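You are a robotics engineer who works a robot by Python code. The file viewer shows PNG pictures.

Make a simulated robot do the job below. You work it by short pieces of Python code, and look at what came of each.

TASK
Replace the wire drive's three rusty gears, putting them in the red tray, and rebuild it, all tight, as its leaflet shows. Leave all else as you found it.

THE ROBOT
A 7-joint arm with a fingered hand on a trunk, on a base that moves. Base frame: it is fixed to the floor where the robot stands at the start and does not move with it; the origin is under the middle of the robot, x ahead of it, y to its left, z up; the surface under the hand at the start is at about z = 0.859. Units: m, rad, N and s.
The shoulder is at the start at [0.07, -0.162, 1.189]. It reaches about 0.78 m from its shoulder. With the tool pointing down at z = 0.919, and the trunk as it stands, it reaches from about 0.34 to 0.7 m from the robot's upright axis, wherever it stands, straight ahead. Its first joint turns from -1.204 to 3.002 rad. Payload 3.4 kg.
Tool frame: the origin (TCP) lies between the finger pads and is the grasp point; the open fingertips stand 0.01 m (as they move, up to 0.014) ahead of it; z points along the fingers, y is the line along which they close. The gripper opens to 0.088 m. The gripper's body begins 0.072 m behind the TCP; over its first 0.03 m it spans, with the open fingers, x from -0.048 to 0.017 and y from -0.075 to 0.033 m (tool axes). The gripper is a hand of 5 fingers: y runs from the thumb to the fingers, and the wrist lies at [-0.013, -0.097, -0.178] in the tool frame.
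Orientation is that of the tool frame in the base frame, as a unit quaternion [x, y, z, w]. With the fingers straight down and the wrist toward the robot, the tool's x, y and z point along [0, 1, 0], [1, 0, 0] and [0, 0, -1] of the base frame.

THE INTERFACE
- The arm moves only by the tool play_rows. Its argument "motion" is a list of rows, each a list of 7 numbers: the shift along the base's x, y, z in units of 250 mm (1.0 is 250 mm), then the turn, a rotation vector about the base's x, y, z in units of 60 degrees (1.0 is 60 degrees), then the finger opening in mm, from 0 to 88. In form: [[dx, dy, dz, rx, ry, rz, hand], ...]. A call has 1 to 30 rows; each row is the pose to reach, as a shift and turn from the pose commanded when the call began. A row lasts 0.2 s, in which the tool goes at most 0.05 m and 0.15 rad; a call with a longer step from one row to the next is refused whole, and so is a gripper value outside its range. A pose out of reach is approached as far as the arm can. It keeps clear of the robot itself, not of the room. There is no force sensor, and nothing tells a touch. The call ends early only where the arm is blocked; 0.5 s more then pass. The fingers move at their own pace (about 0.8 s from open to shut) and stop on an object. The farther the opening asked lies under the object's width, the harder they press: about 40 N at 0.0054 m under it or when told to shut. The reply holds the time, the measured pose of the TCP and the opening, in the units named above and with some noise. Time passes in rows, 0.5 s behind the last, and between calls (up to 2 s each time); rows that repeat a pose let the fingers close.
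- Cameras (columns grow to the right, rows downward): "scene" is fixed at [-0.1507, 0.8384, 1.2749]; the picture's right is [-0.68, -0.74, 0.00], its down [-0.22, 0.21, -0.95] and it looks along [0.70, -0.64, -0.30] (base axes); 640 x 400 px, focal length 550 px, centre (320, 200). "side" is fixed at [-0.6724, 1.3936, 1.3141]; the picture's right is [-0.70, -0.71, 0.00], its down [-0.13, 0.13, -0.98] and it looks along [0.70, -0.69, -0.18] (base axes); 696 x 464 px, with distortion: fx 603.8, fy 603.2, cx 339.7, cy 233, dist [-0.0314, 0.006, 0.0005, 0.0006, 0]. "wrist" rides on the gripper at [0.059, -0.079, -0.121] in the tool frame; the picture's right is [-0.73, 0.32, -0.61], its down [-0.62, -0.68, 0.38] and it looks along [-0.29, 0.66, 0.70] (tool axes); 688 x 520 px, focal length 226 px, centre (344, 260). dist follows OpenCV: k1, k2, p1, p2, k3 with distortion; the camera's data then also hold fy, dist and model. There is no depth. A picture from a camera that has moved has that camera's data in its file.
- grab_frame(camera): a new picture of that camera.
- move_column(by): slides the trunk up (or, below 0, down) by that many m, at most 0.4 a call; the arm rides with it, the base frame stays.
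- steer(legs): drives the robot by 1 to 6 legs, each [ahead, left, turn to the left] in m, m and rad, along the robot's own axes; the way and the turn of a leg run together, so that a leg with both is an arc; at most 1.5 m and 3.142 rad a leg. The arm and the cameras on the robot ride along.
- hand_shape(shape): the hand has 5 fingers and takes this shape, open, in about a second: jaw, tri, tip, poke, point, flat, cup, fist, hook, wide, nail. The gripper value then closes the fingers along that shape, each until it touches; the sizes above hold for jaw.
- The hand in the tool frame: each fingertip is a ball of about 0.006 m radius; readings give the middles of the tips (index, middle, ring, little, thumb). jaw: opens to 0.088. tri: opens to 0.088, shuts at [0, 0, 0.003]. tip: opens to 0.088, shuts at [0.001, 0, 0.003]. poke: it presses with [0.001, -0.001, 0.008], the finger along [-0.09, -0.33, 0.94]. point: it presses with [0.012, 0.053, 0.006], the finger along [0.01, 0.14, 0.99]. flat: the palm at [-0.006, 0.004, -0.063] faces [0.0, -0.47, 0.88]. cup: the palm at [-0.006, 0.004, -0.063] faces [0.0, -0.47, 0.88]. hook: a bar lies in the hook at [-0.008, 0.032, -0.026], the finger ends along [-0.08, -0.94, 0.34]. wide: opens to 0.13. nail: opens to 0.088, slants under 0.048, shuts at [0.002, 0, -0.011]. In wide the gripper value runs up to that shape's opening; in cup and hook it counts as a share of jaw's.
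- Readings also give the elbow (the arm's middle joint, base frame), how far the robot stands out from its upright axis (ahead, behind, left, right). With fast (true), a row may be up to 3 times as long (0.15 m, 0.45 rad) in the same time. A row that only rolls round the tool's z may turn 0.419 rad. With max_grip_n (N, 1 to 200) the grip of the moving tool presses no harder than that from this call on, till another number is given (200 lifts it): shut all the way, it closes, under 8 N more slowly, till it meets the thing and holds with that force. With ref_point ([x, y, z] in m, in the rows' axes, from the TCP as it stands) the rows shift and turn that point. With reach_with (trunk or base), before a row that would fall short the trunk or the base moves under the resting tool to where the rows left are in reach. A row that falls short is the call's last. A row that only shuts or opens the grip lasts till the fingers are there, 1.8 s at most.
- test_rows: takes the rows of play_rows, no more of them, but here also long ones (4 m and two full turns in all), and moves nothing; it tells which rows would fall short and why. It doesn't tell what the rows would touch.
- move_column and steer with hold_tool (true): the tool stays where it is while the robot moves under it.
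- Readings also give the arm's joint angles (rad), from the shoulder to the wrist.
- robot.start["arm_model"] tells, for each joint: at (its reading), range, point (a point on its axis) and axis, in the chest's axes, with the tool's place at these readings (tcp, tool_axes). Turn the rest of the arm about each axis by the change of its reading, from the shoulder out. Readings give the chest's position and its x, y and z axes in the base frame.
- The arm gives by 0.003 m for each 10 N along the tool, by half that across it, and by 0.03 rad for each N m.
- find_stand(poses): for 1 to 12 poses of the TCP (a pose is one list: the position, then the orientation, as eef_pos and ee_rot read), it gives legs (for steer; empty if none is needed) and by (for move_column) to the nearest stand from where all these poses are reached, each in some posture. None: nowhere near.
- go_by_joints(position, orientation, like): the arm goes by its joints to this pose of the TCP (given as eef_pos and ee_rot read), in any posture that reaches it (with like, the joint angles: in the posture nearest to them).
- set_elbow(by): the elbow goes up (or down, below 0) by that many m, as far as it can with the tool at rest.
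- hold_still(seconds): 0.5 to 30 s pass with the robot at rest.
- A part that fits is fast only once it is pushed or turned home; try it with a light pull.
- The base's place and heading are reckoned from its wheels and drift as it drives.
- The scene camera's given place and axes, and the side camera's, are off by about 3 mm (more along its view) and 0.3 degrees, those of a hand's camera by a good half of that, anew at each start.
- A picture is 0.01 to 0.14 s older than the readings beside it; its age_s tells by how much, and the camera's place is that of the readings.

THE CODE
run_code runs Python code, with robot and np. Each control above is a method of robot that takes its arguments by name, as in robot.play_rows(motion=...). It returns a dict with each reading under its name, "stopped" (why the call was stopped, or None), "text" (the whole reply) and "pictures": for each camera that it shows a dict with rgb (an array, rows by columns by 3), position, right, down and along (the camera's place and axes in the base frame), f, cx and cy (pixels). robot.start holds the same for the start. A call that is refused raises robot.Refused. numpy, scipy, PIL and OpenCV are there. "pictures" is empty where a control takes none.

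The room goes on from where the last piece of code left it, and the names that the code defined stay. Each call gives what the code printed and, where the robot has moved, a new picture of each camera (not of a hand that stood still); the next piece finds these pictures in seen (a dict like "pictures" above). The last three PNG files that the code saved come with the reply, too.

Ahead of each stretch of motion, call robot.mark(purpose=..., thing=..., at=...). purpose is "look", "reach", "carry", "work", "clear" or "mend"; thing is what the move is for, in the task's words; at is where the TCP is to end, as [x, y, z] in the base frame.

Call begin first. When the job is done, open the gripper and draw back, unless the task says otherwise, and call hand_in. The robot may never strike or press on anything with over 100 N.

Request:
begin()

```text
The code runs in /workdir/runs/start0.
time: 0.0
eef_pos: [0.3905, 0.0645, 1.123]
ee_rot: [0.707, 0.707, 0.0, -0.001]
width: 0.0878
shape: jaw
fingertips: [[0.0048, 0.0494, 0.0019], [-0.009, 0.0502, 0.0031], [-0.0233, 0.0502, -0.0003], [-0.0362, 0.0475, -0.0161], [0.0002, -0.05, 0.0016]]
joint angles: [2.232, 0.211, -1.752, 2.131, 1.489, -1.41, 1.923]
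elbow: [0.3161, -0.1974, 1.374]
trunk travel left (down, up): [-0.675, 0.265]
robot x, y, heading: [0.0014, 0.0003, 0.001]
stands out: [0.454, 0.261, 0.261, 0.265]
chest position: [0.0012, -0.0007, 1.1892]
chest axes: [[1.0, 0.0, -0.0006], [0.0, 1.0, 0.0007], [0.0006, -0.0007, 1.0]]
at 0 s; pictures: scene, wrist, side
```

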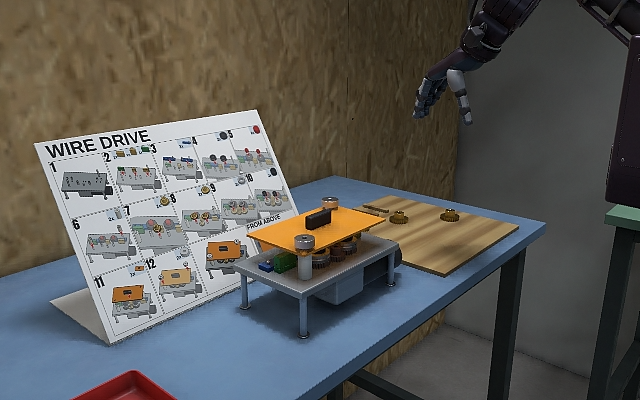

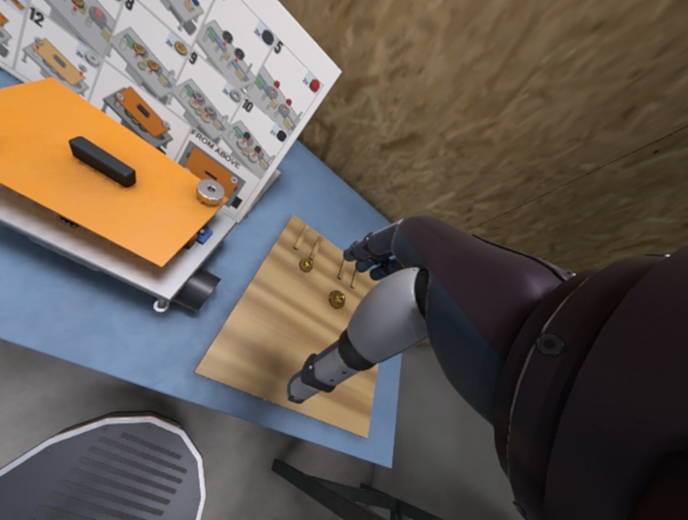

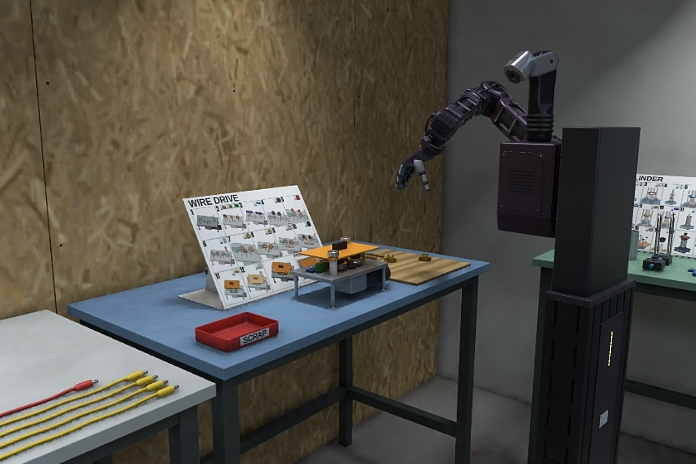

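```python
from PIL import Image
import cv2, os
print(robot.start.keys())
for k,v in robot.start.items():
    if k not in('pictures','text'): print(k,v)
P=robot.start['pictures']
for k,v in P.items():
    print(k,{a:(b if a!='rgb' else b.shape) for a,b in v.items()})
def crop(img,x0,y0,x1,y1,s,name):
    im=Image.fromarray(img[y0:y1,x0:x1]).resize((int((x1-x0)*s),int((y1-y0)*s)),Image.LANCZOS); im.save(name)
crop(P['scene']['rgb'],25,100,305,350,5,'a.png')
crop(P['scene']['rgb'],220,170,540,350,4.5,'b.png')
crop(P['wrist']['rgb'],0,0,400,330,3.5,'c.png')
```

```text
dict_keys(['stopped', 'text', 'time', 'eef_pos', 'ee_rot', 'width', 'shape', 'fingertips', 'joint angles', 'elbow', 'trunk travel left (down, up)', 'robot x, y, heading', 'stands out', 'chest position', 'chest axes', 'pictures', 'arm_model'])
stopped None
time 0.0
eef_pos [0.3905, 0.0645, 1.123]
ee_rot [0.707, 0.707, 0.0, -0.001]
width 0.0878
shape jaw
fingertips [[0.0048, 0.0494, 0.0019], [-0.009, 0.0502, 0.0031], [-0.0233, 0.0502, -0.0003], [-0.0362, 0.0475, -0.0161], [0.0002, -0.05, 0.0016]]
joint angles [2.232, 0.211, -1.752, 2.131, 1.489, -1.41, 1.923]
elbow [0.3161, -0.1974, 1.374]
trunk travel left (down, up) [-0.675, 0.265]
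robot x, y, heading [0.0014, 0.0003, 0.001]
stands out [0.454, 0.261, 0.261, 0.265]
chest position [0.0012, -0.0007, 1.1892]
chest axes [[1.0, 0.0, -0.0006], [0.0, 1.0, 0.0007], [0.0006, -0.0007, 1.0]]
arm_model {'at': [2.23315, 0.21188, -1.75266, 2.13035, 1.48911, -1.41005, 1.92335], 'range': [[-1.15192, 2.96706], [-0.40143, 2.56563], [-2.56563, 2.56563], [0.03491, 2.51327], [-2.86234, 2.86234], [-1.41372, 1.41372], [-3.00197, 3.00197]], 'point': [[0.0693, -0.0942, 0.0001], [0.0693, -0.1608, 0.0002], [0.1407, -0.1802, 0.0559], [0.3152, -0.1982, 0.1856], [0.3232, -0.1113, 0.1721], [0.2919, 0.0531, 0.113], [0.325, 0.0531, 0.0691]], 'axis': [[0.0, -1.0, 0.0007], [0.6154, -0.0006, -0.7882], [0.7706, -0.2099, 0.6018], [-0.5753, 0.1775, 0.7985], [-0.1765, 0.9263, -0.333], [0.7491, 0.3459, 0.565], [0.602, 0.0005, -0.7985]], 'slides': [False, False, False, False, False, False, False], 'tcp': [0.3888, 0.0658, -0.0648], 'tool_axes': [[-0.0007, 1.0, 0.0001], [1.0, 0.0007, 0.0003], [0.0003, 0.0001, -1.0]]}
scene {'position': array([-0.1507,  0.8384,  1.2749]), 'right': array([-0.675 , -0.7378,  0.    ]), 'down': array([-0.2242,  0.2051, -0.9527]), 'along': array([ 0.703 , -0.6431, -0.3038]), 'f': 549.5, 'cx': 320.0, 'cy': 200.0, 'age_s': 0.04, 'rgb': (400, 640, 3)}
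wrist {'position': array([0.3108, 0.123 , 1.2439]), 'right': array([ 0.3245, -0.7274,  0.6047]), 'down': array([-0.6821, -0.6228, -0.3833]), 'along': array([ 0.6554, -0.2881, -0.6982]), 'f': 226.4, 'cx': 344.0, 'cy': 260.0, 'age_s': 0.034, 'rgb': (520, 688, 3)}
side {'position': array([-0.6724,  1.3936,  1.3141]), 'right': array([-0.6994, -0.7147,  0.    ]), 'down': array([-0.1309,  0.1281, -0.9831]), 'along': array([ 0.7027, -0.6876, -0.1831]), 'f': 603.8, 'cx': 339.7, 'cy': 233.0, 'fy': 603.2, 'dist': array([-0.0314,  0.006 ,  0.0005,  0.0006,  0.    ]), 'model': 'radial', 'age_s': 0.049, 'rgb': (464, 696, 3)}
at 0 s; pictures: a.png, b.png, c.png
```

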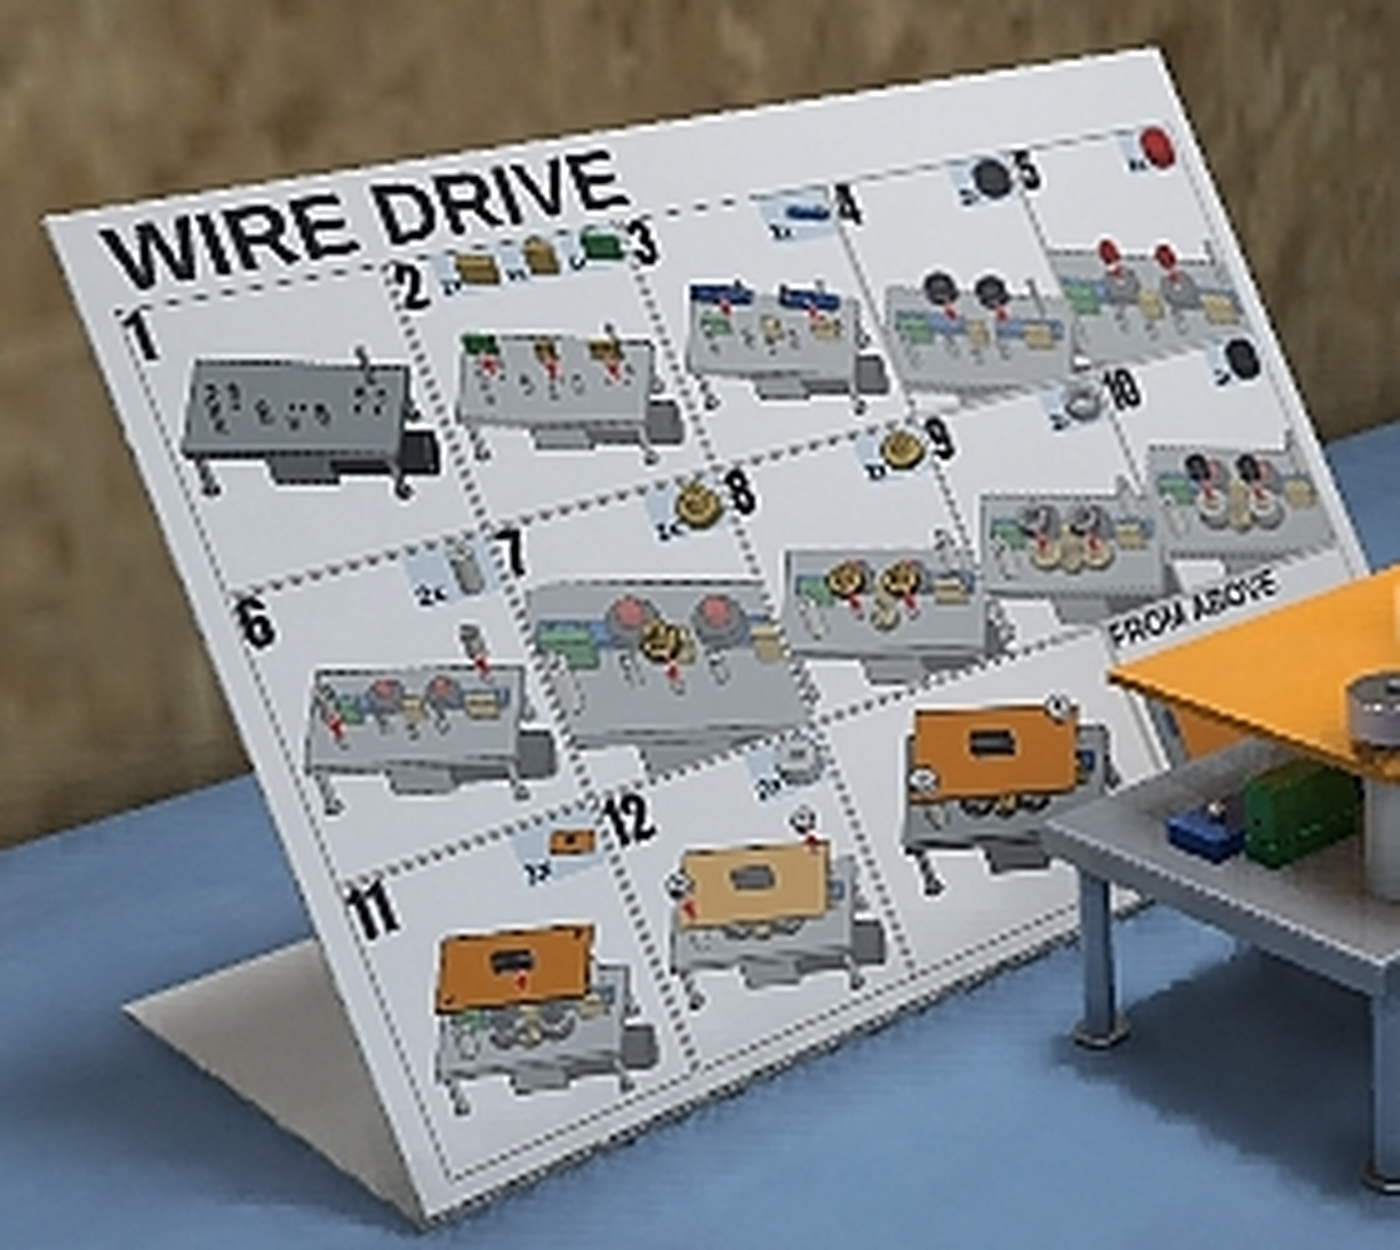

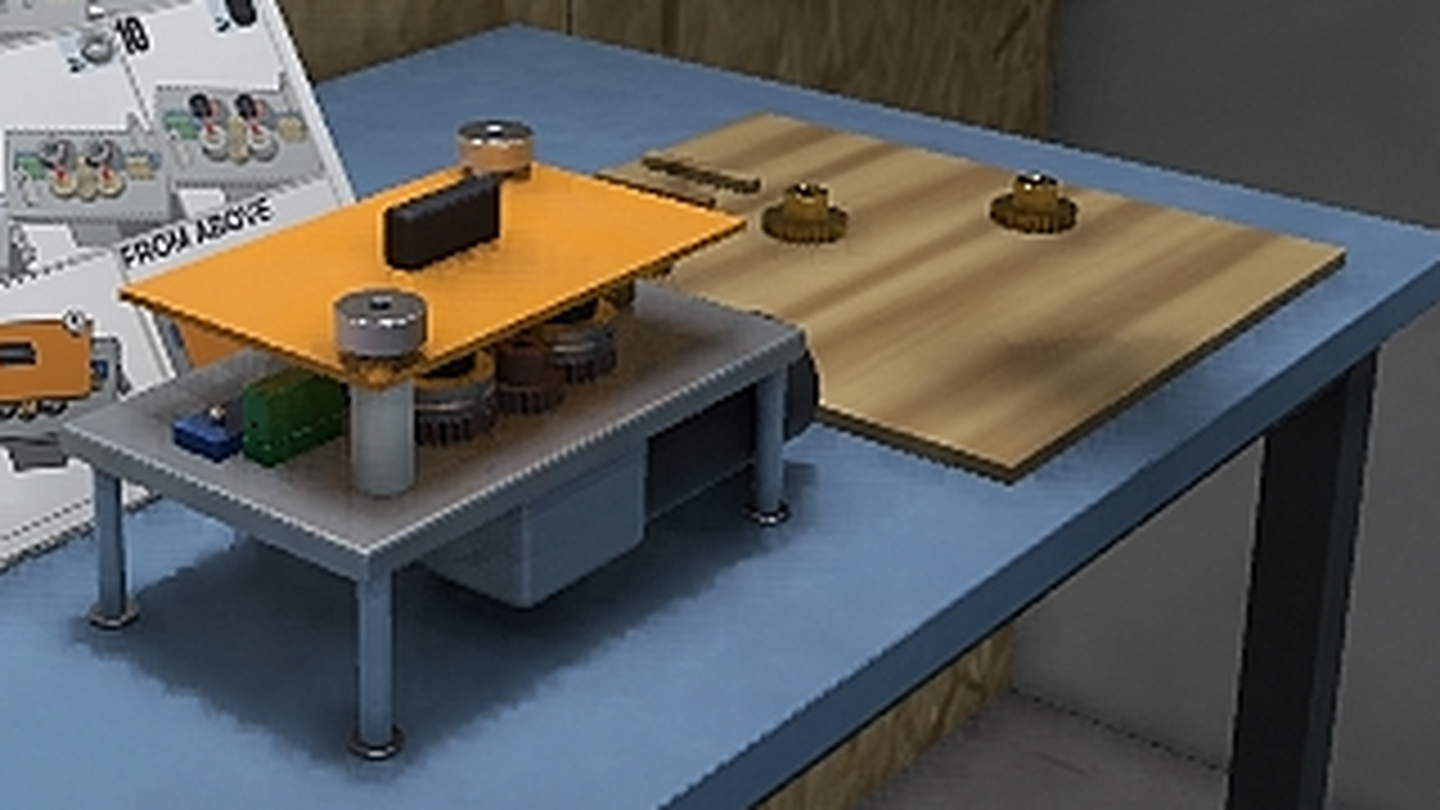

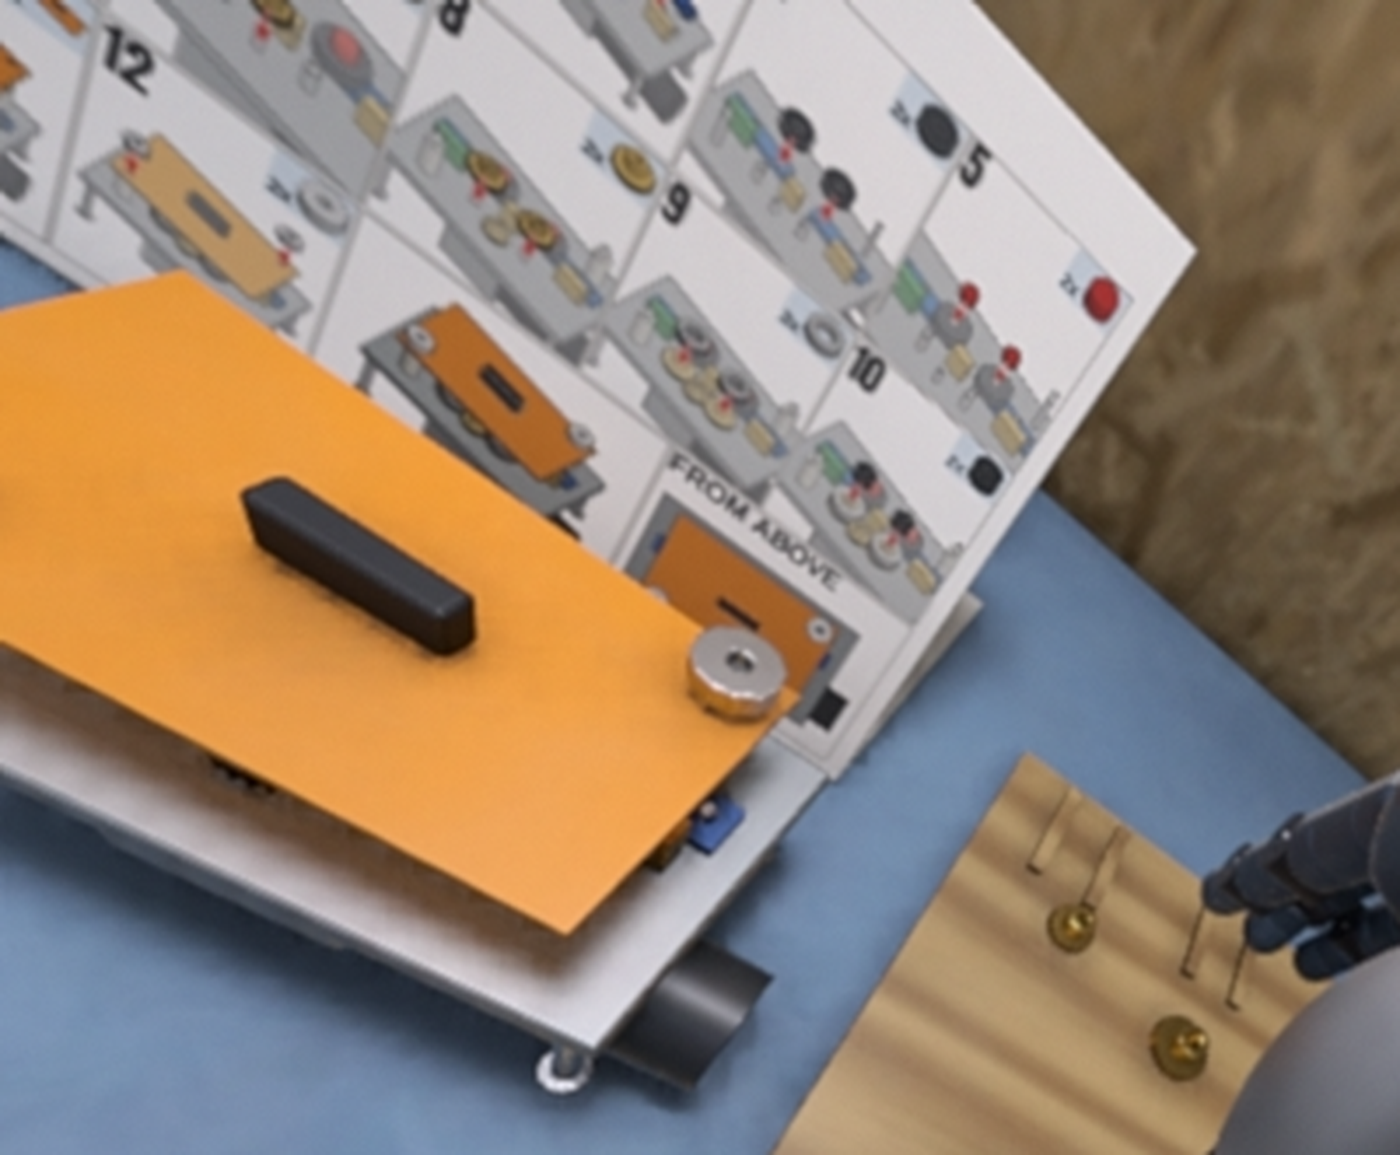

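```python
def avg(cam,n=8):
    fs=[robot.grab_frame(camera=cam)['pictures'][cam] for _ in range(n)]
    d=dict(fs[-1]); d['rgb']=np.clip(np.mean([f['rgb'].astype(float) for f in fs],0),0,255).astype(np.uint8)
    return d
S0=avg('scene',12);W0=avg('wrist',12);D0=avg('side',12)
crop(W0['rgb'],180,190,420,450,5,'a.png')
crop(D0['rgb'],180,220,500,370,4.5,'b.png')
crop(S0['rgb'],230,180,410,320,8,'c.png')
```

```text
at 0 s; pictures: a.png, b.png, c.png
```

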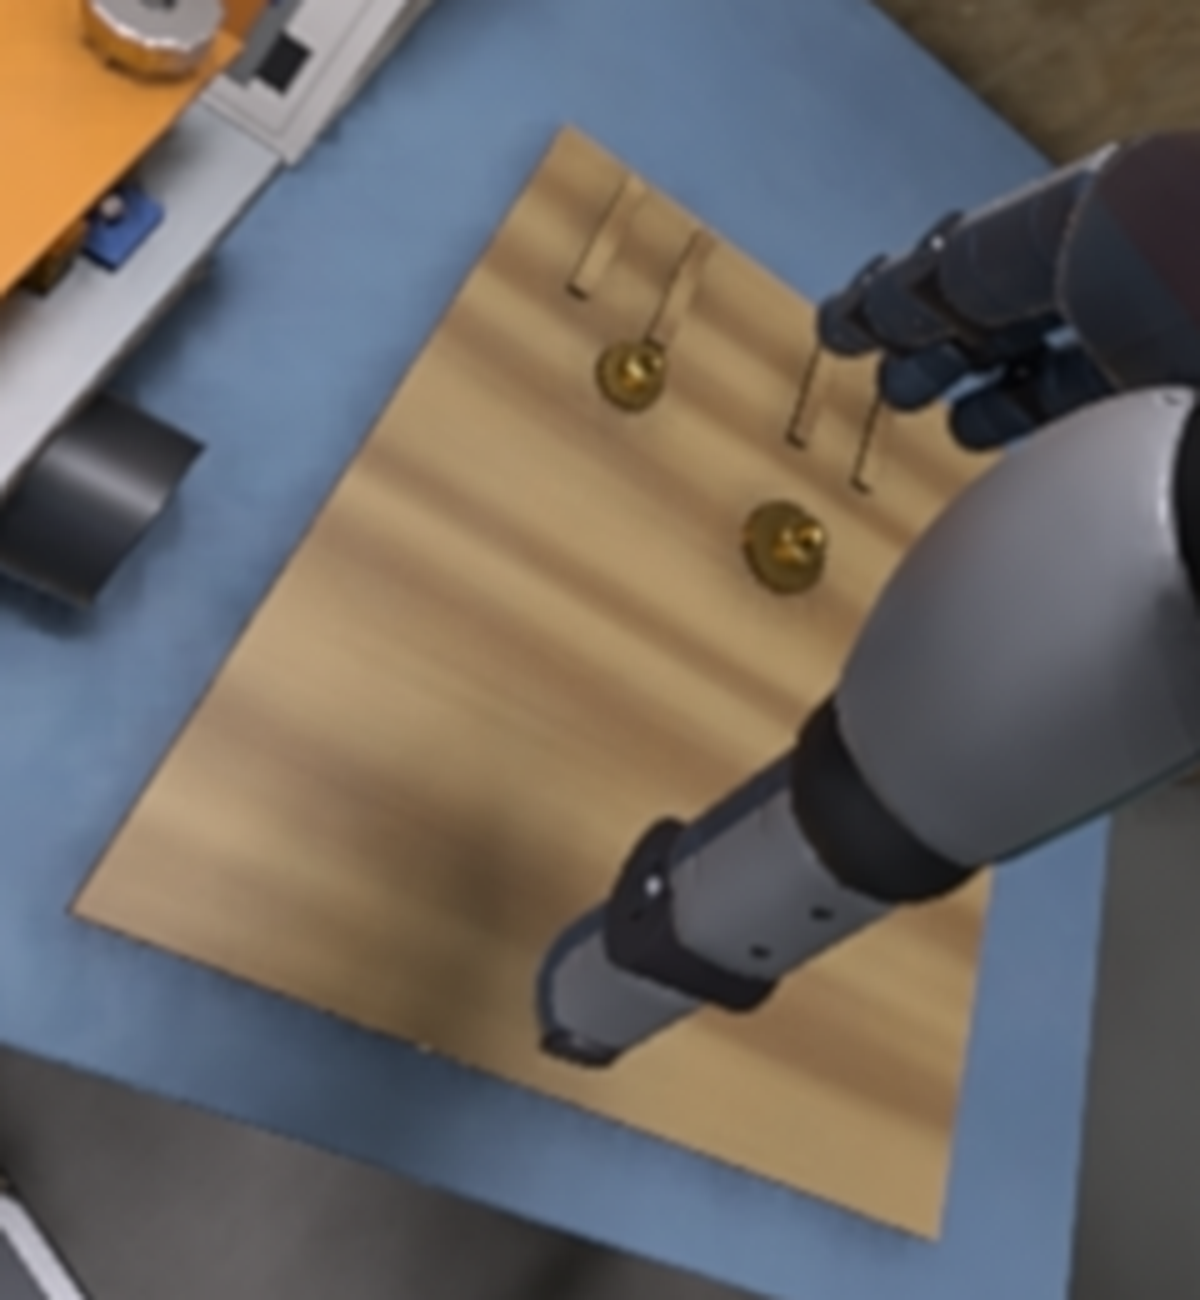

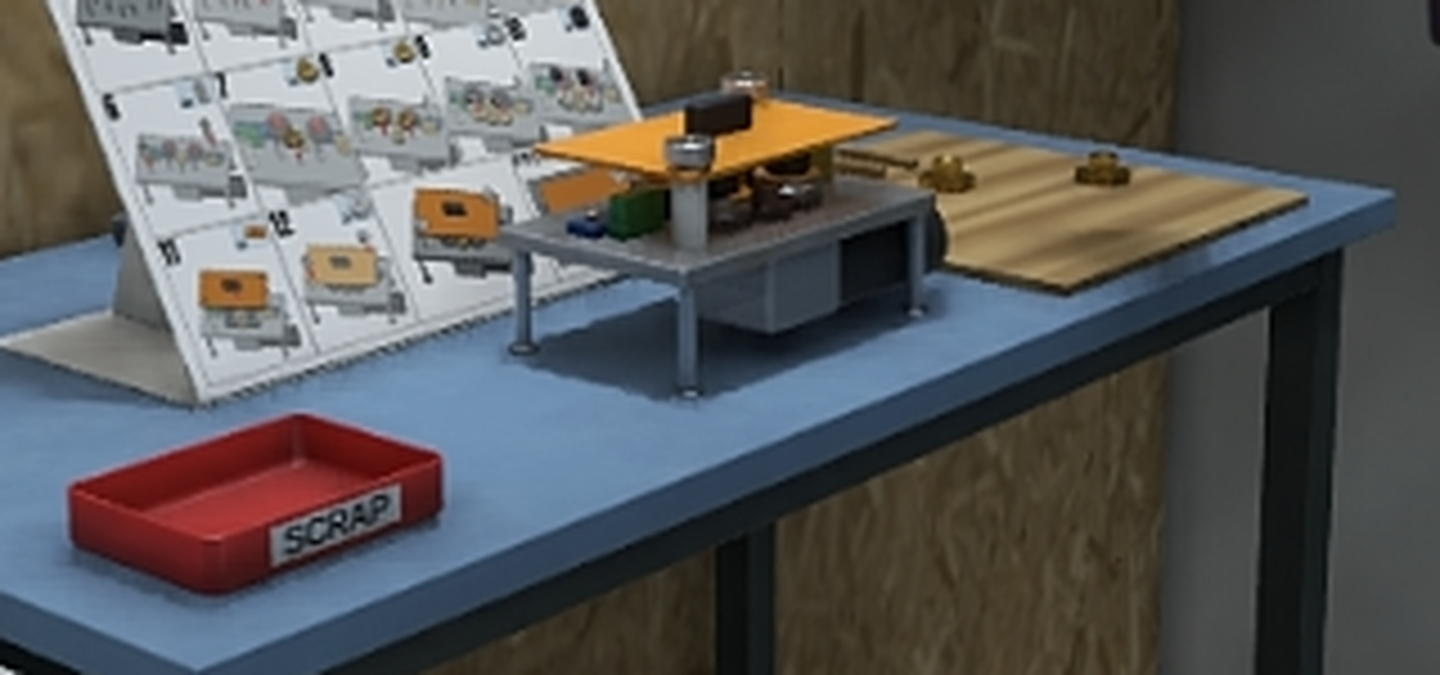

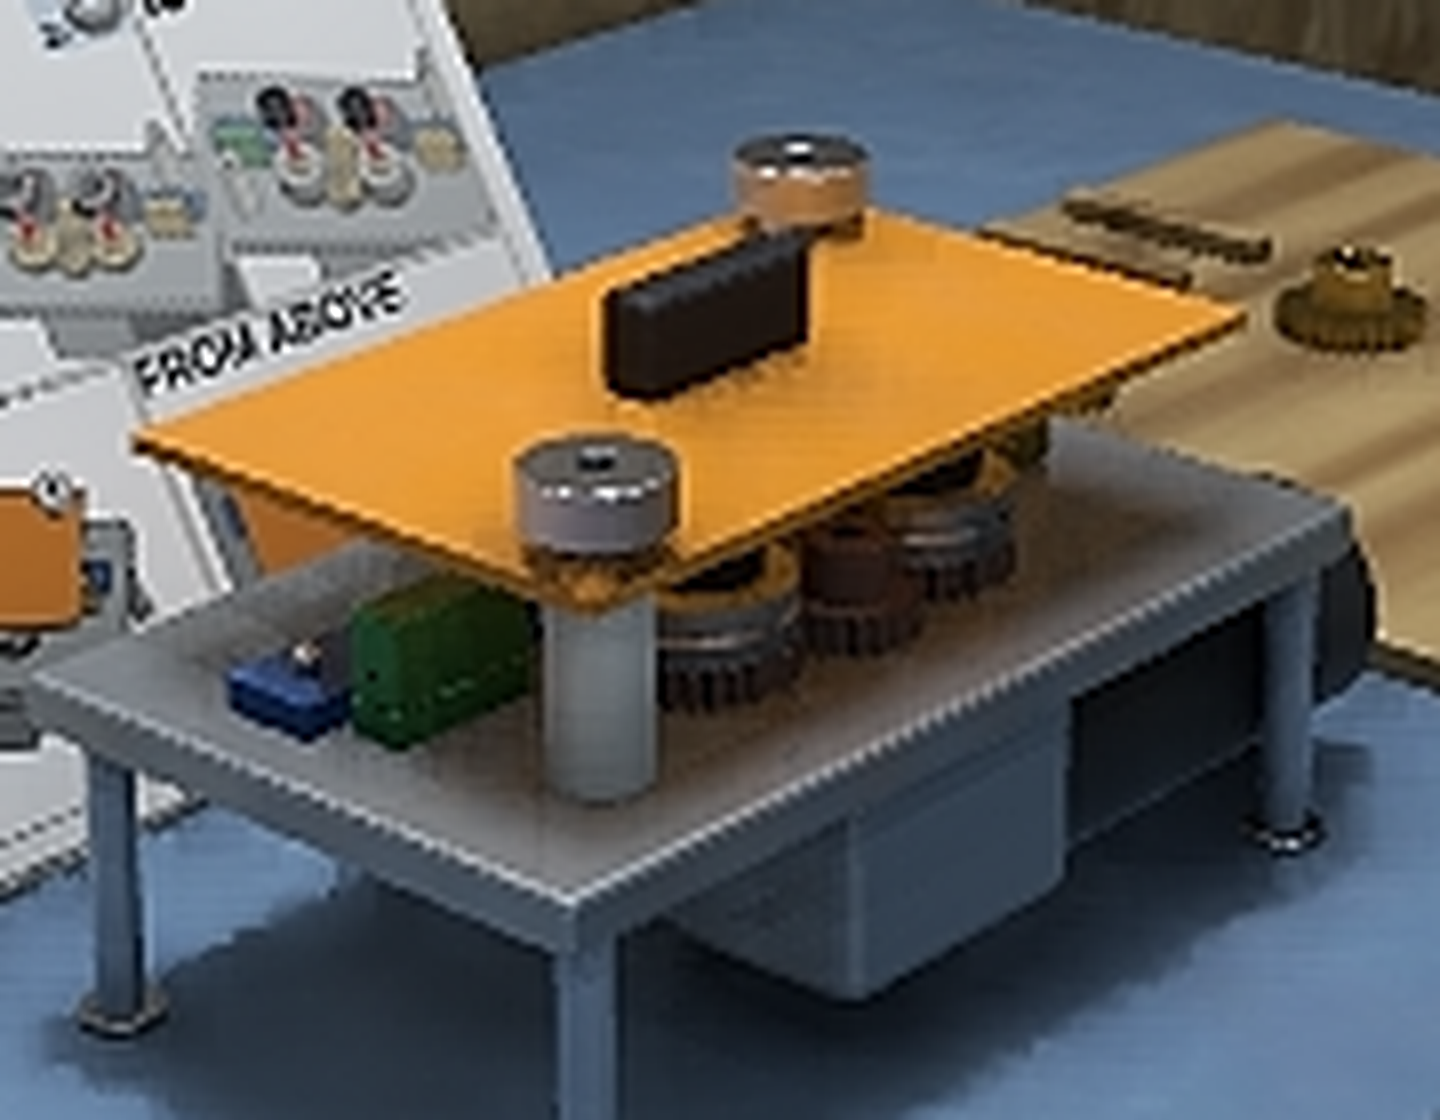

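```python
from scipy.spatial.transform import Rotation as Rot
def ray(c,u,v):
    fy=c.get('fy',c['f'])
    x=(u-c['cx'])/c['f']; y=(v-c['cy'])/fy
    if 'dist' in c and c['dist'] is not None:
        K=np.array([[c['f'],0,c['cx']],[0,fy,c['cy']],[0,0,1]])
        x,y=cv2.undistortPoints(np.array([[[u,v]]],float),K,np.array(c['dist'],float))[0,0]
    d=x*np.array(c['right'])+y*np.array(c['down'])+np.array(c['along'])
    return np.array(c['position']),d/np.linalg.norm(d)
def onz(c,u,v,z):
    o,d=ray(c,u,v); return o+d*(z-o[2])/d[2]
def proj(c,p):
    p=np.asarray(p,float); q=p-np.array(c['position'])
    z=q@np.array(c['along']); x=q@np.array(c['right'])/z; y=q@np.array(c['down'])/z
    if 'dist' in c and c['dist'] is not None:
        k1,k2,p1,p2,k3=c['dist']; r2=x*x+y*y; g=1+k1*r2+k2*r2**2+k3*r2**3
        x,y=x*g+2*p1*x*y+p2*(r2+2*x*x), y*g+p1*(r2+2*y*y)+2*p2*x*y
    return np.stack([c['cx']+c['f']*x,c['cy']+c.get('fy',c['f'])*y],-1)
def tri(*obs):
    A=np.zeros((3,3));b=np.zeros(3)
    for c,u,v in obs:
        o,d=ray(c,u,v);M=np.eye(3)-np.outer(d,d);A+=M;b+=M@o
    p=np.linalg.solve(A,b)
    return p,[np.round(proj(c,p)-[u,v],1) for c,u,v in obs]
np.set_printoptions(precision=4,suppress=True)
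# crop coordinates -> pixel (edge convention)
print('nut R',tri((S0,230+800/8,180+152/8),(W0,738/3.5,662/3.5),(D0,180+745/4.5,220+77/4.5)))
print('nut L',tri((S0,230+597/8,180+462/8),(D0,180+689/4.5,220+143/4.5)))
print('cover corner near-right',tri((S0,230+1247/8,180+316/8),(W0,567/3.5,935/3.5),(D0,180+897/4.5,220+121/4.5)))
print('cover corner far-left',tri((S0,230+133/8,180+438/8),(W0,182/3.5,270/3.5),(D0,180+535/4.5,220+150/4.5)))
print('base corner near-right',tri((S0,230+1345/8,180+505/8),(W0,592/3.5,1045/3.5),(D0,180+932/4.5,220+193/4.5)))
print('board near-left',tri((S0,220+1010/4.5,170+468/4.5),(W0,180+70/5,190+910/5),(D0,180+1066/4.5,220+288/4.5)))
print('board near-right',tri((S0,220+1345/4.5,170+250/4.5),(W0,180+938/5,190+1240/5),(D0,180+1308/4.5,220+197/4.5)))
print('gear mid',tri((S0,220+806/4.5,170+190/4.5),(W0,180+808/5,190+535/5),(D0,180+947/4.5,220+158/4.5)))
print('gear right',tri((S0,220+1036/4.5,170+180/4.5),(D0,180+1103/4.5,220+156/4.5)))
print('gear left',onz(W0,180+648/5,190+358/5,0.879), proj(S0,onz(W0,180+648/5,190+358/5,0.879)))
for n,(u,v) in dict(a=(68,487),b=(300,414),c=(443,455),d=(215,540)).items(): print('tray',onz(D0,180+u/4.5,220+v/4.5,0.885))
src=np.float32([[25+45/5,100+217/5],[25+1158/5,100+46/5],[0,0],[25+425/5,100+1222/5]])
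print('leaflet TR',tri((S0,25+1158/5,100+46/5),(W0,1195/3.5,252/3.5),(D0,298,185)))
print('leaflet TL',tri((S0,25+45/5,100+217/5),(D0,182,199)))
print('leaflet BL',tri((S0,25+425/5,100+1222/5),(D0,180+200/4.5,220+403/4.5)))
print('leaflet BR',onz(W0,835/3.5,778/3.5,0.853))
```

```text
nut R (array([0.5011, 0.2177, 0.9897]), [array([0.4, 0. ]), array([ 0.7, -4.4]), array([1.1, 1.1])])
nut L (array([0.3958, 0.3695, 0.9902]), [array([-1. , -0.3]), array([0.5, 0.1])])
cover corner near-right (array([0.3992, 0.1888, 0.9733]), [array([ 0.4, -0.6]), array([ 0.4, -4.7]), array([1.3, 1. ])])
cover corner far-left (array([0.4976, 0.3952, 0.9718]), [array([ 0.4, -0.1]), array([-0.1, -3.6]), array([0.6, 0.9])])
base corner near-right (array([0.3882, 0.1685, 0.9286]), [array([ 0.2, -0. ]), array([ 0.4, -3.7]), array([1.3, 0.4])])
board near-left (array([0.3444, 0.0916, 0.8632]), [array([ 0.5, -0.2]), array([ 0.1, -3.3]), array([1.1, 0.1])])
board near-right (array([ 0.3746, -0.2188,  0.866 ]), [array([0.4, 0.2]), array([-0.7, -1.9]), array([ 0.6, -0.5])])
gear mid (array([ 0.567 , -0.0527,  0.8866]), [array([ 0.4, -0.2]), array([-0.1, -2.3]), array([1.1, 0.5])])
gear right (array([ 0.4999, -0.1427,  0.887 ]), [array([-0.5,  0.2]), array([ 0.3, -0.2])])
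gear left [0.5876 0.0392 0.879 ] [363.5047 222.7531]
tray [0.4045 0.7656 0.885 ]
tray [0.4188 0.6227 0.885 ]
tray [0.3183 0.6107 0.885 ]
tray [0.2982 0.7556 0.885 ]
leaflet TR (array([0.7239, 0.2041, 1.1177]), [array([0.6, 0.2]), array([ 1.7, -3.6]), array([0.1, 1.3])])
leaflet TL (array([0.6847, 0.6216, 1.1179]), [array([-0.7, -1.7]), array([0.3, 0.9])])
leaflet BL (array([0.5266, 0.6095, 0.8613]), [array([-1.5, -1.2]), array([0.8, 0.6])])
leaflet BR [0.5745 0.1889 0.853 ]
at 0 s; pictures: none, as the robot has not moved
```

```python
TL=np.array([0.6847,0.6216,1.1179]);TR=np.array([0.7239,0.2041,1.1177]);BL=np.array([0.5266,0.6095,0.8613])
def rect(c,O,U,V,w,h):
    a,b=np.meshgrid((np.arange(w)+.5)/w,(np.arange(h)+.5)/h)
    pts=O+a[...,None]*U+b[...,None]*V
    uv=proj(c,pts.reshape(-1,3)).reshape(h,w,2).astype(np.float32)-0.5
    return cv2.remap(c['rgb'],uv[...,0],uv[...,1],cv2.INTER_CUBIC)
Image.fromarray(rect(S0,TL,TR-TL,BL-TL,1680,1200)).save('a.png')
Image.fromarray(rect(W0,TL,(TR-TL)*1.05,(BL-TL)*1.05,1680,1200)).save('b.png')
```

```text
at 0 s; pictures: a.png, b.png
```

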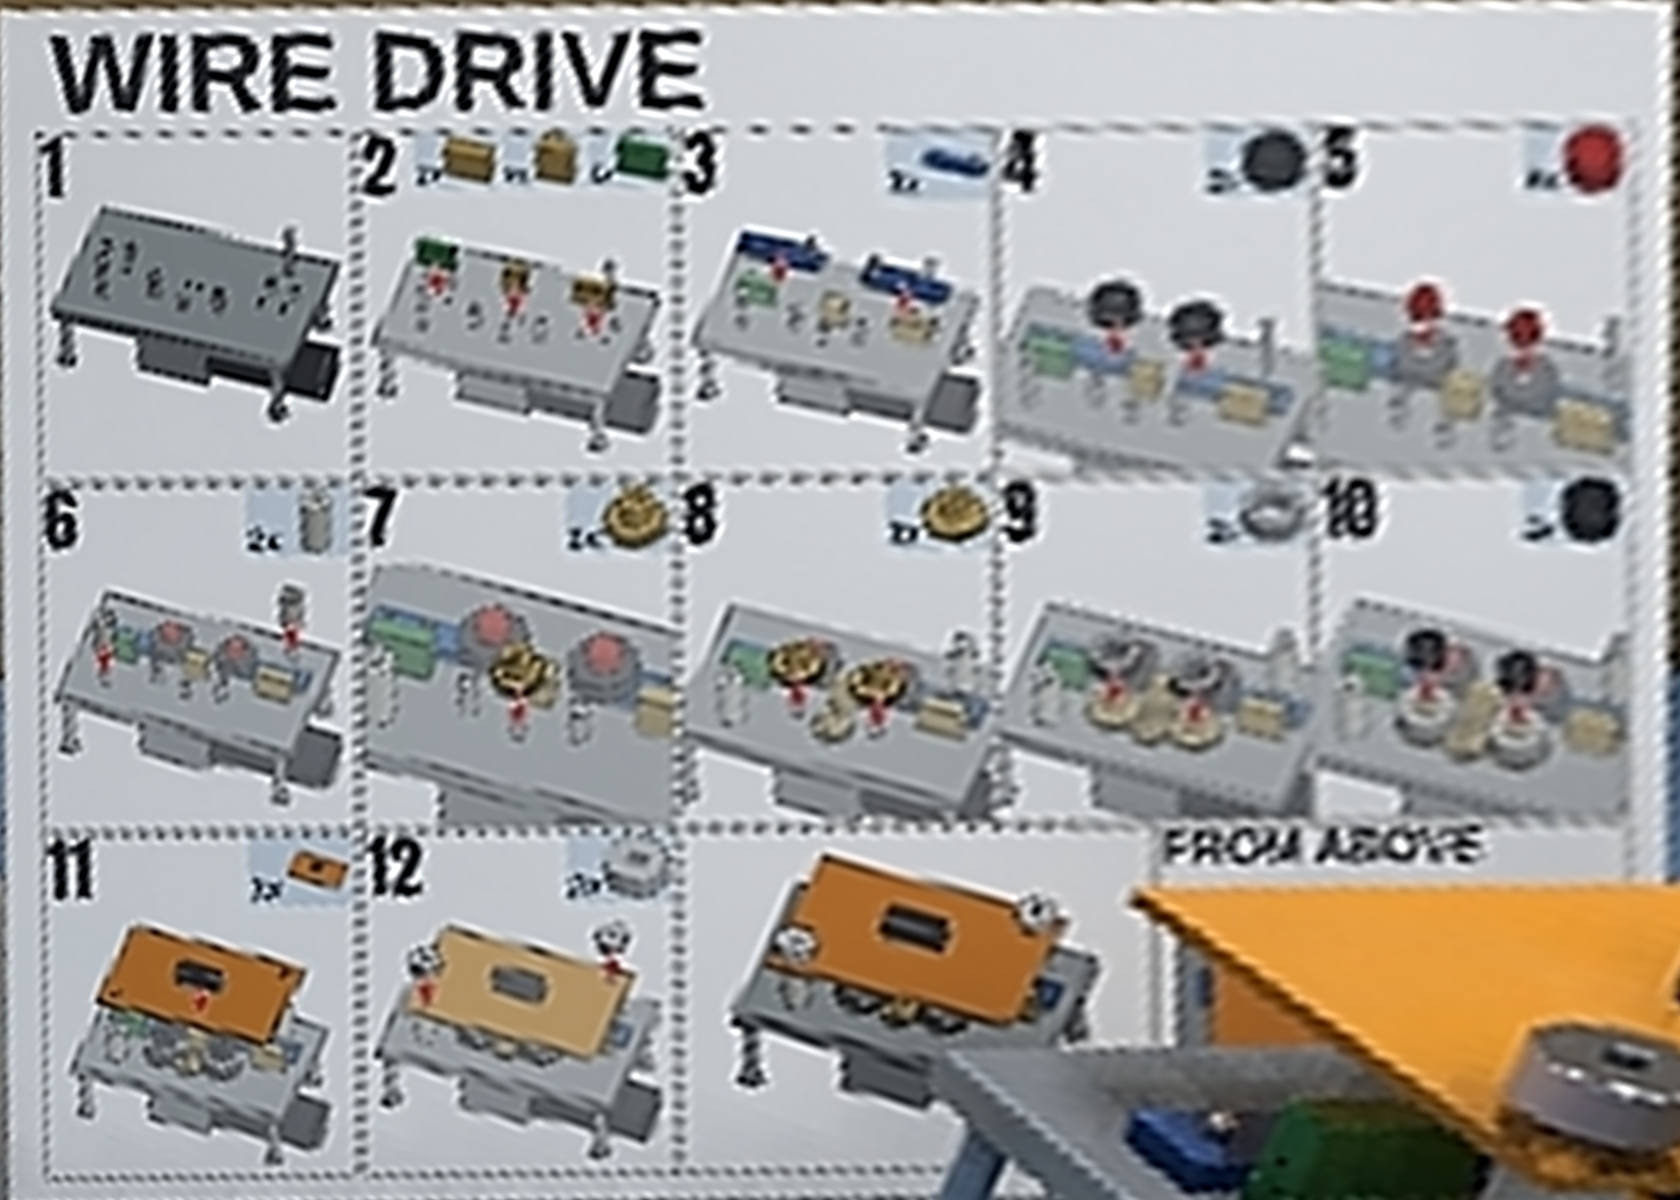

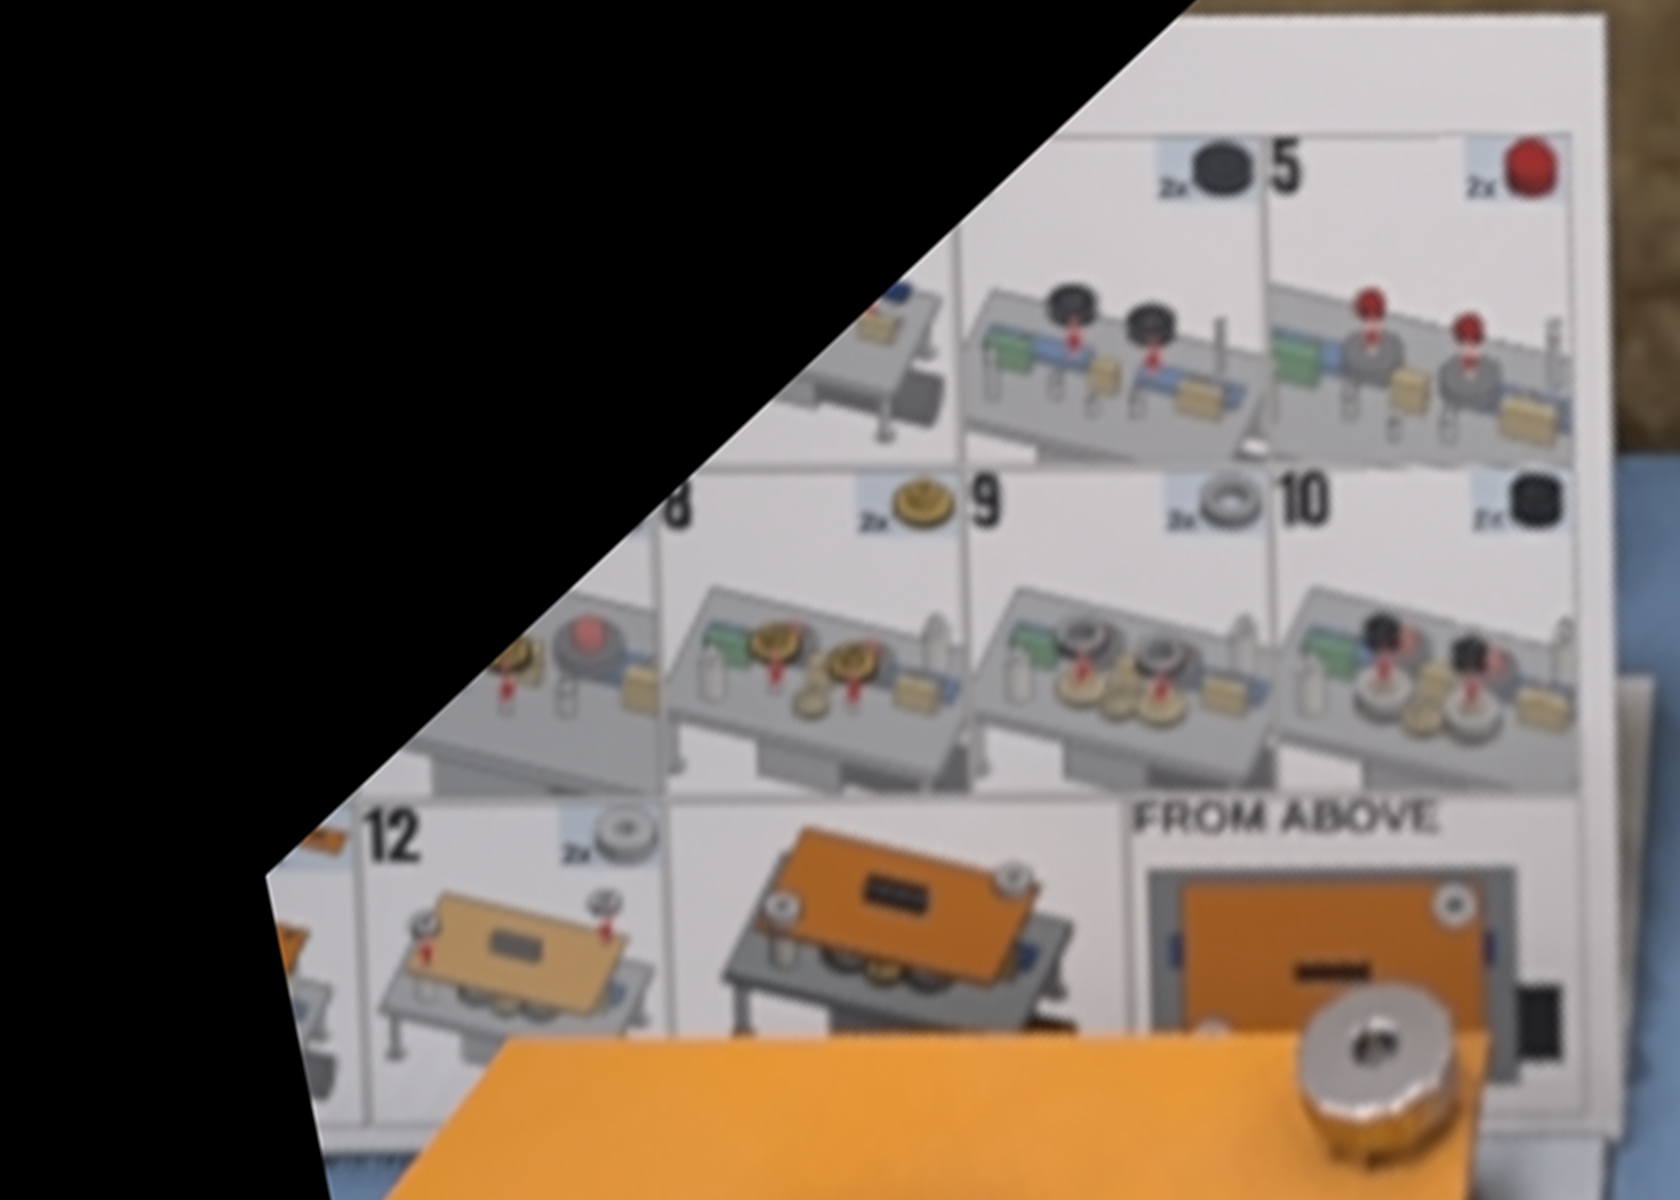

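```python
AM=robot.start['arm_model']
q0=np.array(AM['at']);QR=np.array(AM['range']);PT=np.array(AM['point']);AX=np.array(AM['axis']);AX/=np.linalg.norm(AX,axis=1)[:,None]
T0=np.array(AM['tcp']);RT0=np.array(AM['tool_axes']).T
def fk(q,full=False):
    R=np.eye(3);t=np.zeros(3);ps=[];ax=[]
    for i in range(7):
        ps.append(R@PT[i]+t);ax.append(R@AX[i])
        Ri=Rot.from_rotvec(AX[i]*(q[i]-q0[i])).as_matrix()
        t=t+R@(PT[i]-Ri@PT[i]);R=R@Ri
    if full: return R@T0+t,R@RT0,np.array(ps),np.array(ax)
    return R@T0+t,R@RT0
R0=np.array([[0,1,0],[1,0,0],[0,0,-1.]])
def Ry(psi): return Rot.from_euler('z',psi,degrees=True).as_matrix()@R0
def ik(p,R,q,it=60,mar=0.05):
    q=q.copy();lo=QR[:,0]+mar;hi=QR[:,1]-mar;mid=(lo+hi)/2;w=(hi-lo)/2
    for k in range(it):
        pp,RR,ps,ax=fk(q,True)
        e=np.r_[p-pp,0.3*Rot.from_matrix(R@RR.T).as_rotvec()]
        if np.linalg.norm(e)<3e-4 and k>3: return q,True
        J=np.vstack([np.cross(ax,pp-ps).T,0.3*ax.T])
        s=(q-mid)/w
        Wt=np.diag(np.clip(1-s**8,0.02,1))
        Jp=Wt@J.T@np.linalg.inv(J@Wt@J.T+1e-4*np.eye(6))
        dq=Jp@e+(np.eye(7)-Jp@J)@(-0.15*s**5)*(1 if k<15 else 0)
        dq*=min(1,0.3/max(1e-9,np.abs(dq).max()))
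        q=np.clip(q+dq,lo,hi)
    return q,np.linalg.norm(e)<1e-3
def yawrange(p):
    q=q0.copy();pp,_=fk(q)
    for s in np.linspace(0,1,8): q,ok=ik(pp+(p-pp)*s,Ry(45*s),q)
    if not ok: return None
    out=[]
    for sg in(-1,1):
        qq=q.copy();a=45
        while abs(a)<400:
            qn,ok=ik(p,Ry(a+sg*10),qq,30)
            if not ok or np.abs(qn-qq).max()>0.7:break
            qq=qn;a+=sg*10
        out.append(a)
    return out
import time;t=time.time()
for up in(0.1,0.25):
  for x in(0.40,0.5):
    print(up,x,[(y,yawrange(np.array([x,y,0.97-1.189-up]))) for y in(-0.35,-0.2,-0.1,0,0.1,0.2,0.3)])
print(time.time()-t)
```

```text
0.1 0.4 [(-0.35, [-65, 125]), (-0.2, [-25, 225]), (-0.1, [-45, 245]), (0, [-45, 235]), (0.1, [-35, 175]), (0.2, [5, 155]), (0.3, [35, 95])]
0.1 0.5 [(-0.35, [-105, 95]), (-0.2, [-105, 125]), (-0.1, [-95, 145]), (0, [-85, 145]), (0.1, [-45, 135]), (0.2, [-5, 105]), (0.3, None)]
0.25 0.4 [(-0.35, [5, 145]), (-0.2, [-25, 325]), (-0.1, [-5, 335]), (0, [-55, 85]), (0.1, [-35, 85]), (0.2, [-5, 115]), (0.3, None)]
0.25 0.5 [(-0.35, [25, 65]), (-0.2, [-125, 105]), (-0.1, [-105, 115]), (0, [-85, 55]), (0.1, [-45, 55]), (0.2, [15, 65]), (0.3, None)]
3.875821352005005
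at 0 s; pictures: none, as the robot has not moved
```

```python
def rows_from(p0,Rr0,poses):
    return [list(np.r_[(np.array(p)-p0)/0.25,Rot.from_matrix(R@Rr0.T).as_rotvec()/np.radians(60),g]) for p,R,g in poses]
pc=np.array(robot.start['eef_pos']);Rc=Rot.from_quat(robot.start['ee_rot']).as_matrix()
def sweep(p,angs):
    rows=[list(np.r_[(np.array(p)-pc)/0.25,0,0,a/60,50]) for a in angs]
    return robot.test_rows(motion=rows)
r=sweep([0.39,-0.09,0.96-0.12],range(0,330,20))
print(r['text'])
r=sweep([0.39,-0.09,0.96-0.12],range(0,-180,-20))
print(r['text'])
print(r.keys())
```

```text
would fall short: row 15, 16, 17 (row 15: joint 3, 7 at its end (1 is at the shoulder); short by 0.003 m and 0.105 rad; another posture of the arm reaches the last pose; with reach_with the robot looks for a place from which the rows are in reach)
fingertips at the last pose, as now bent (base frame): [[0.43, -0.117, 0.839], [0.422, -0.129, 0.838], [0.413, -0.139, 0.841], [0.403, -0.148, 0.857], [0.351, -0.057, 0.84]]
would fall short: row 4, 5, 6, 7, 8, 9 (row 4: joint 6, 7 at its end (1 is at the shoulder); short by 0.002 m and 0.122 rad; another posture of the arm reaches the last pose; with reach_with the robot looks for a place from which the rows are in reach)
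fingertips at the last pose, as now bent (base frame): [[0.345, -0.111, 0.839], [0.339, -0.098, 0.838], [0.334, -0.085, 0.841], [0.332, -0.072, 0.857], [0.436, -0.072, 0.84]]
dict_keys(['stopped', 'text', 'would fall short', 'fingertips at the last pose, as now bent (base frame)', 'pictures'])
at 0 s; pictures: scene, wrist, side
```

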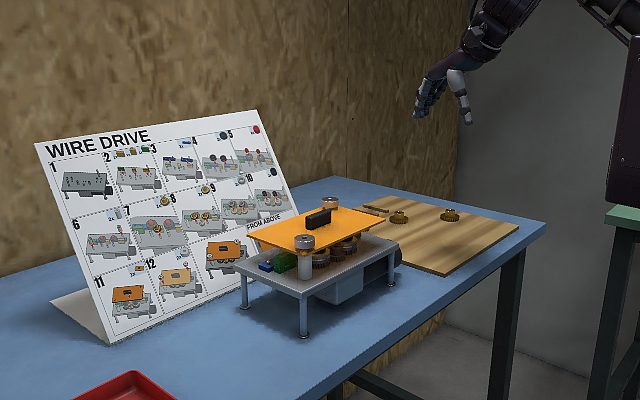

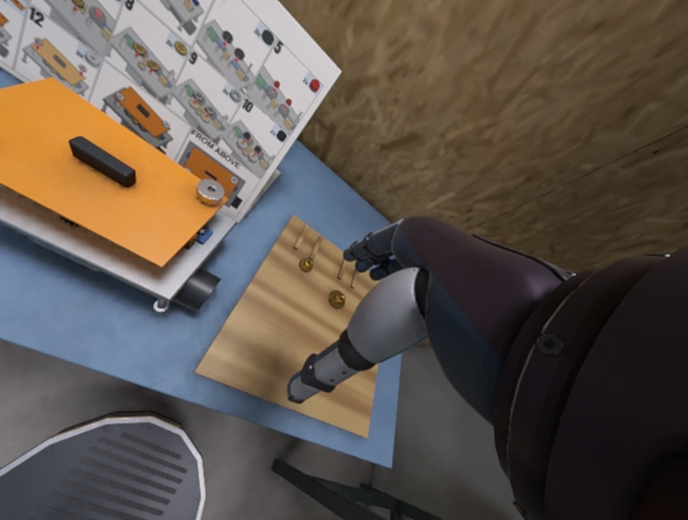

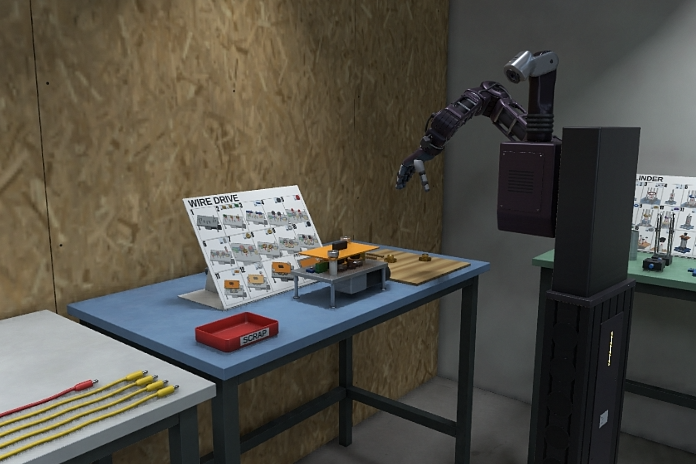

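```python
pts=dict(nutL=(0.396,0.37,0.985),nutR=(0.501,0.218,0.985),gL=(0.42,0.32,0.96),gR=(0.425,0.26,0.96),b1=(0.588,0.04,0.88),b2=(0.567,-0.053,0.88),b3=(0.5,-0.143,0.88),tray=(0.36,0.66,0.89))
def rng(p,a0=0):
    out=[]
    for angs in (list(range(a0,a0+310,15)),list(range(a0,a0-150,-15))):
        r=sweep(p,angs); w=r['would fall short']
        out.append((angs,w))
    return out
r=sweep([0.39,-0.09,0.96-0.12],range(0,330,20)); print(r['would fall short'])
```

```text
row 15, 16, 17 (row 15: joint 3, 7 at its end (1 is at the shoulder); short by 0.003 m and 0.105 rad; another posture of the arm reaches the last pose; with reach_with the robot looks for a place from which the rows are in reach)
at 0 s; pictures: scene, wrist, side
```

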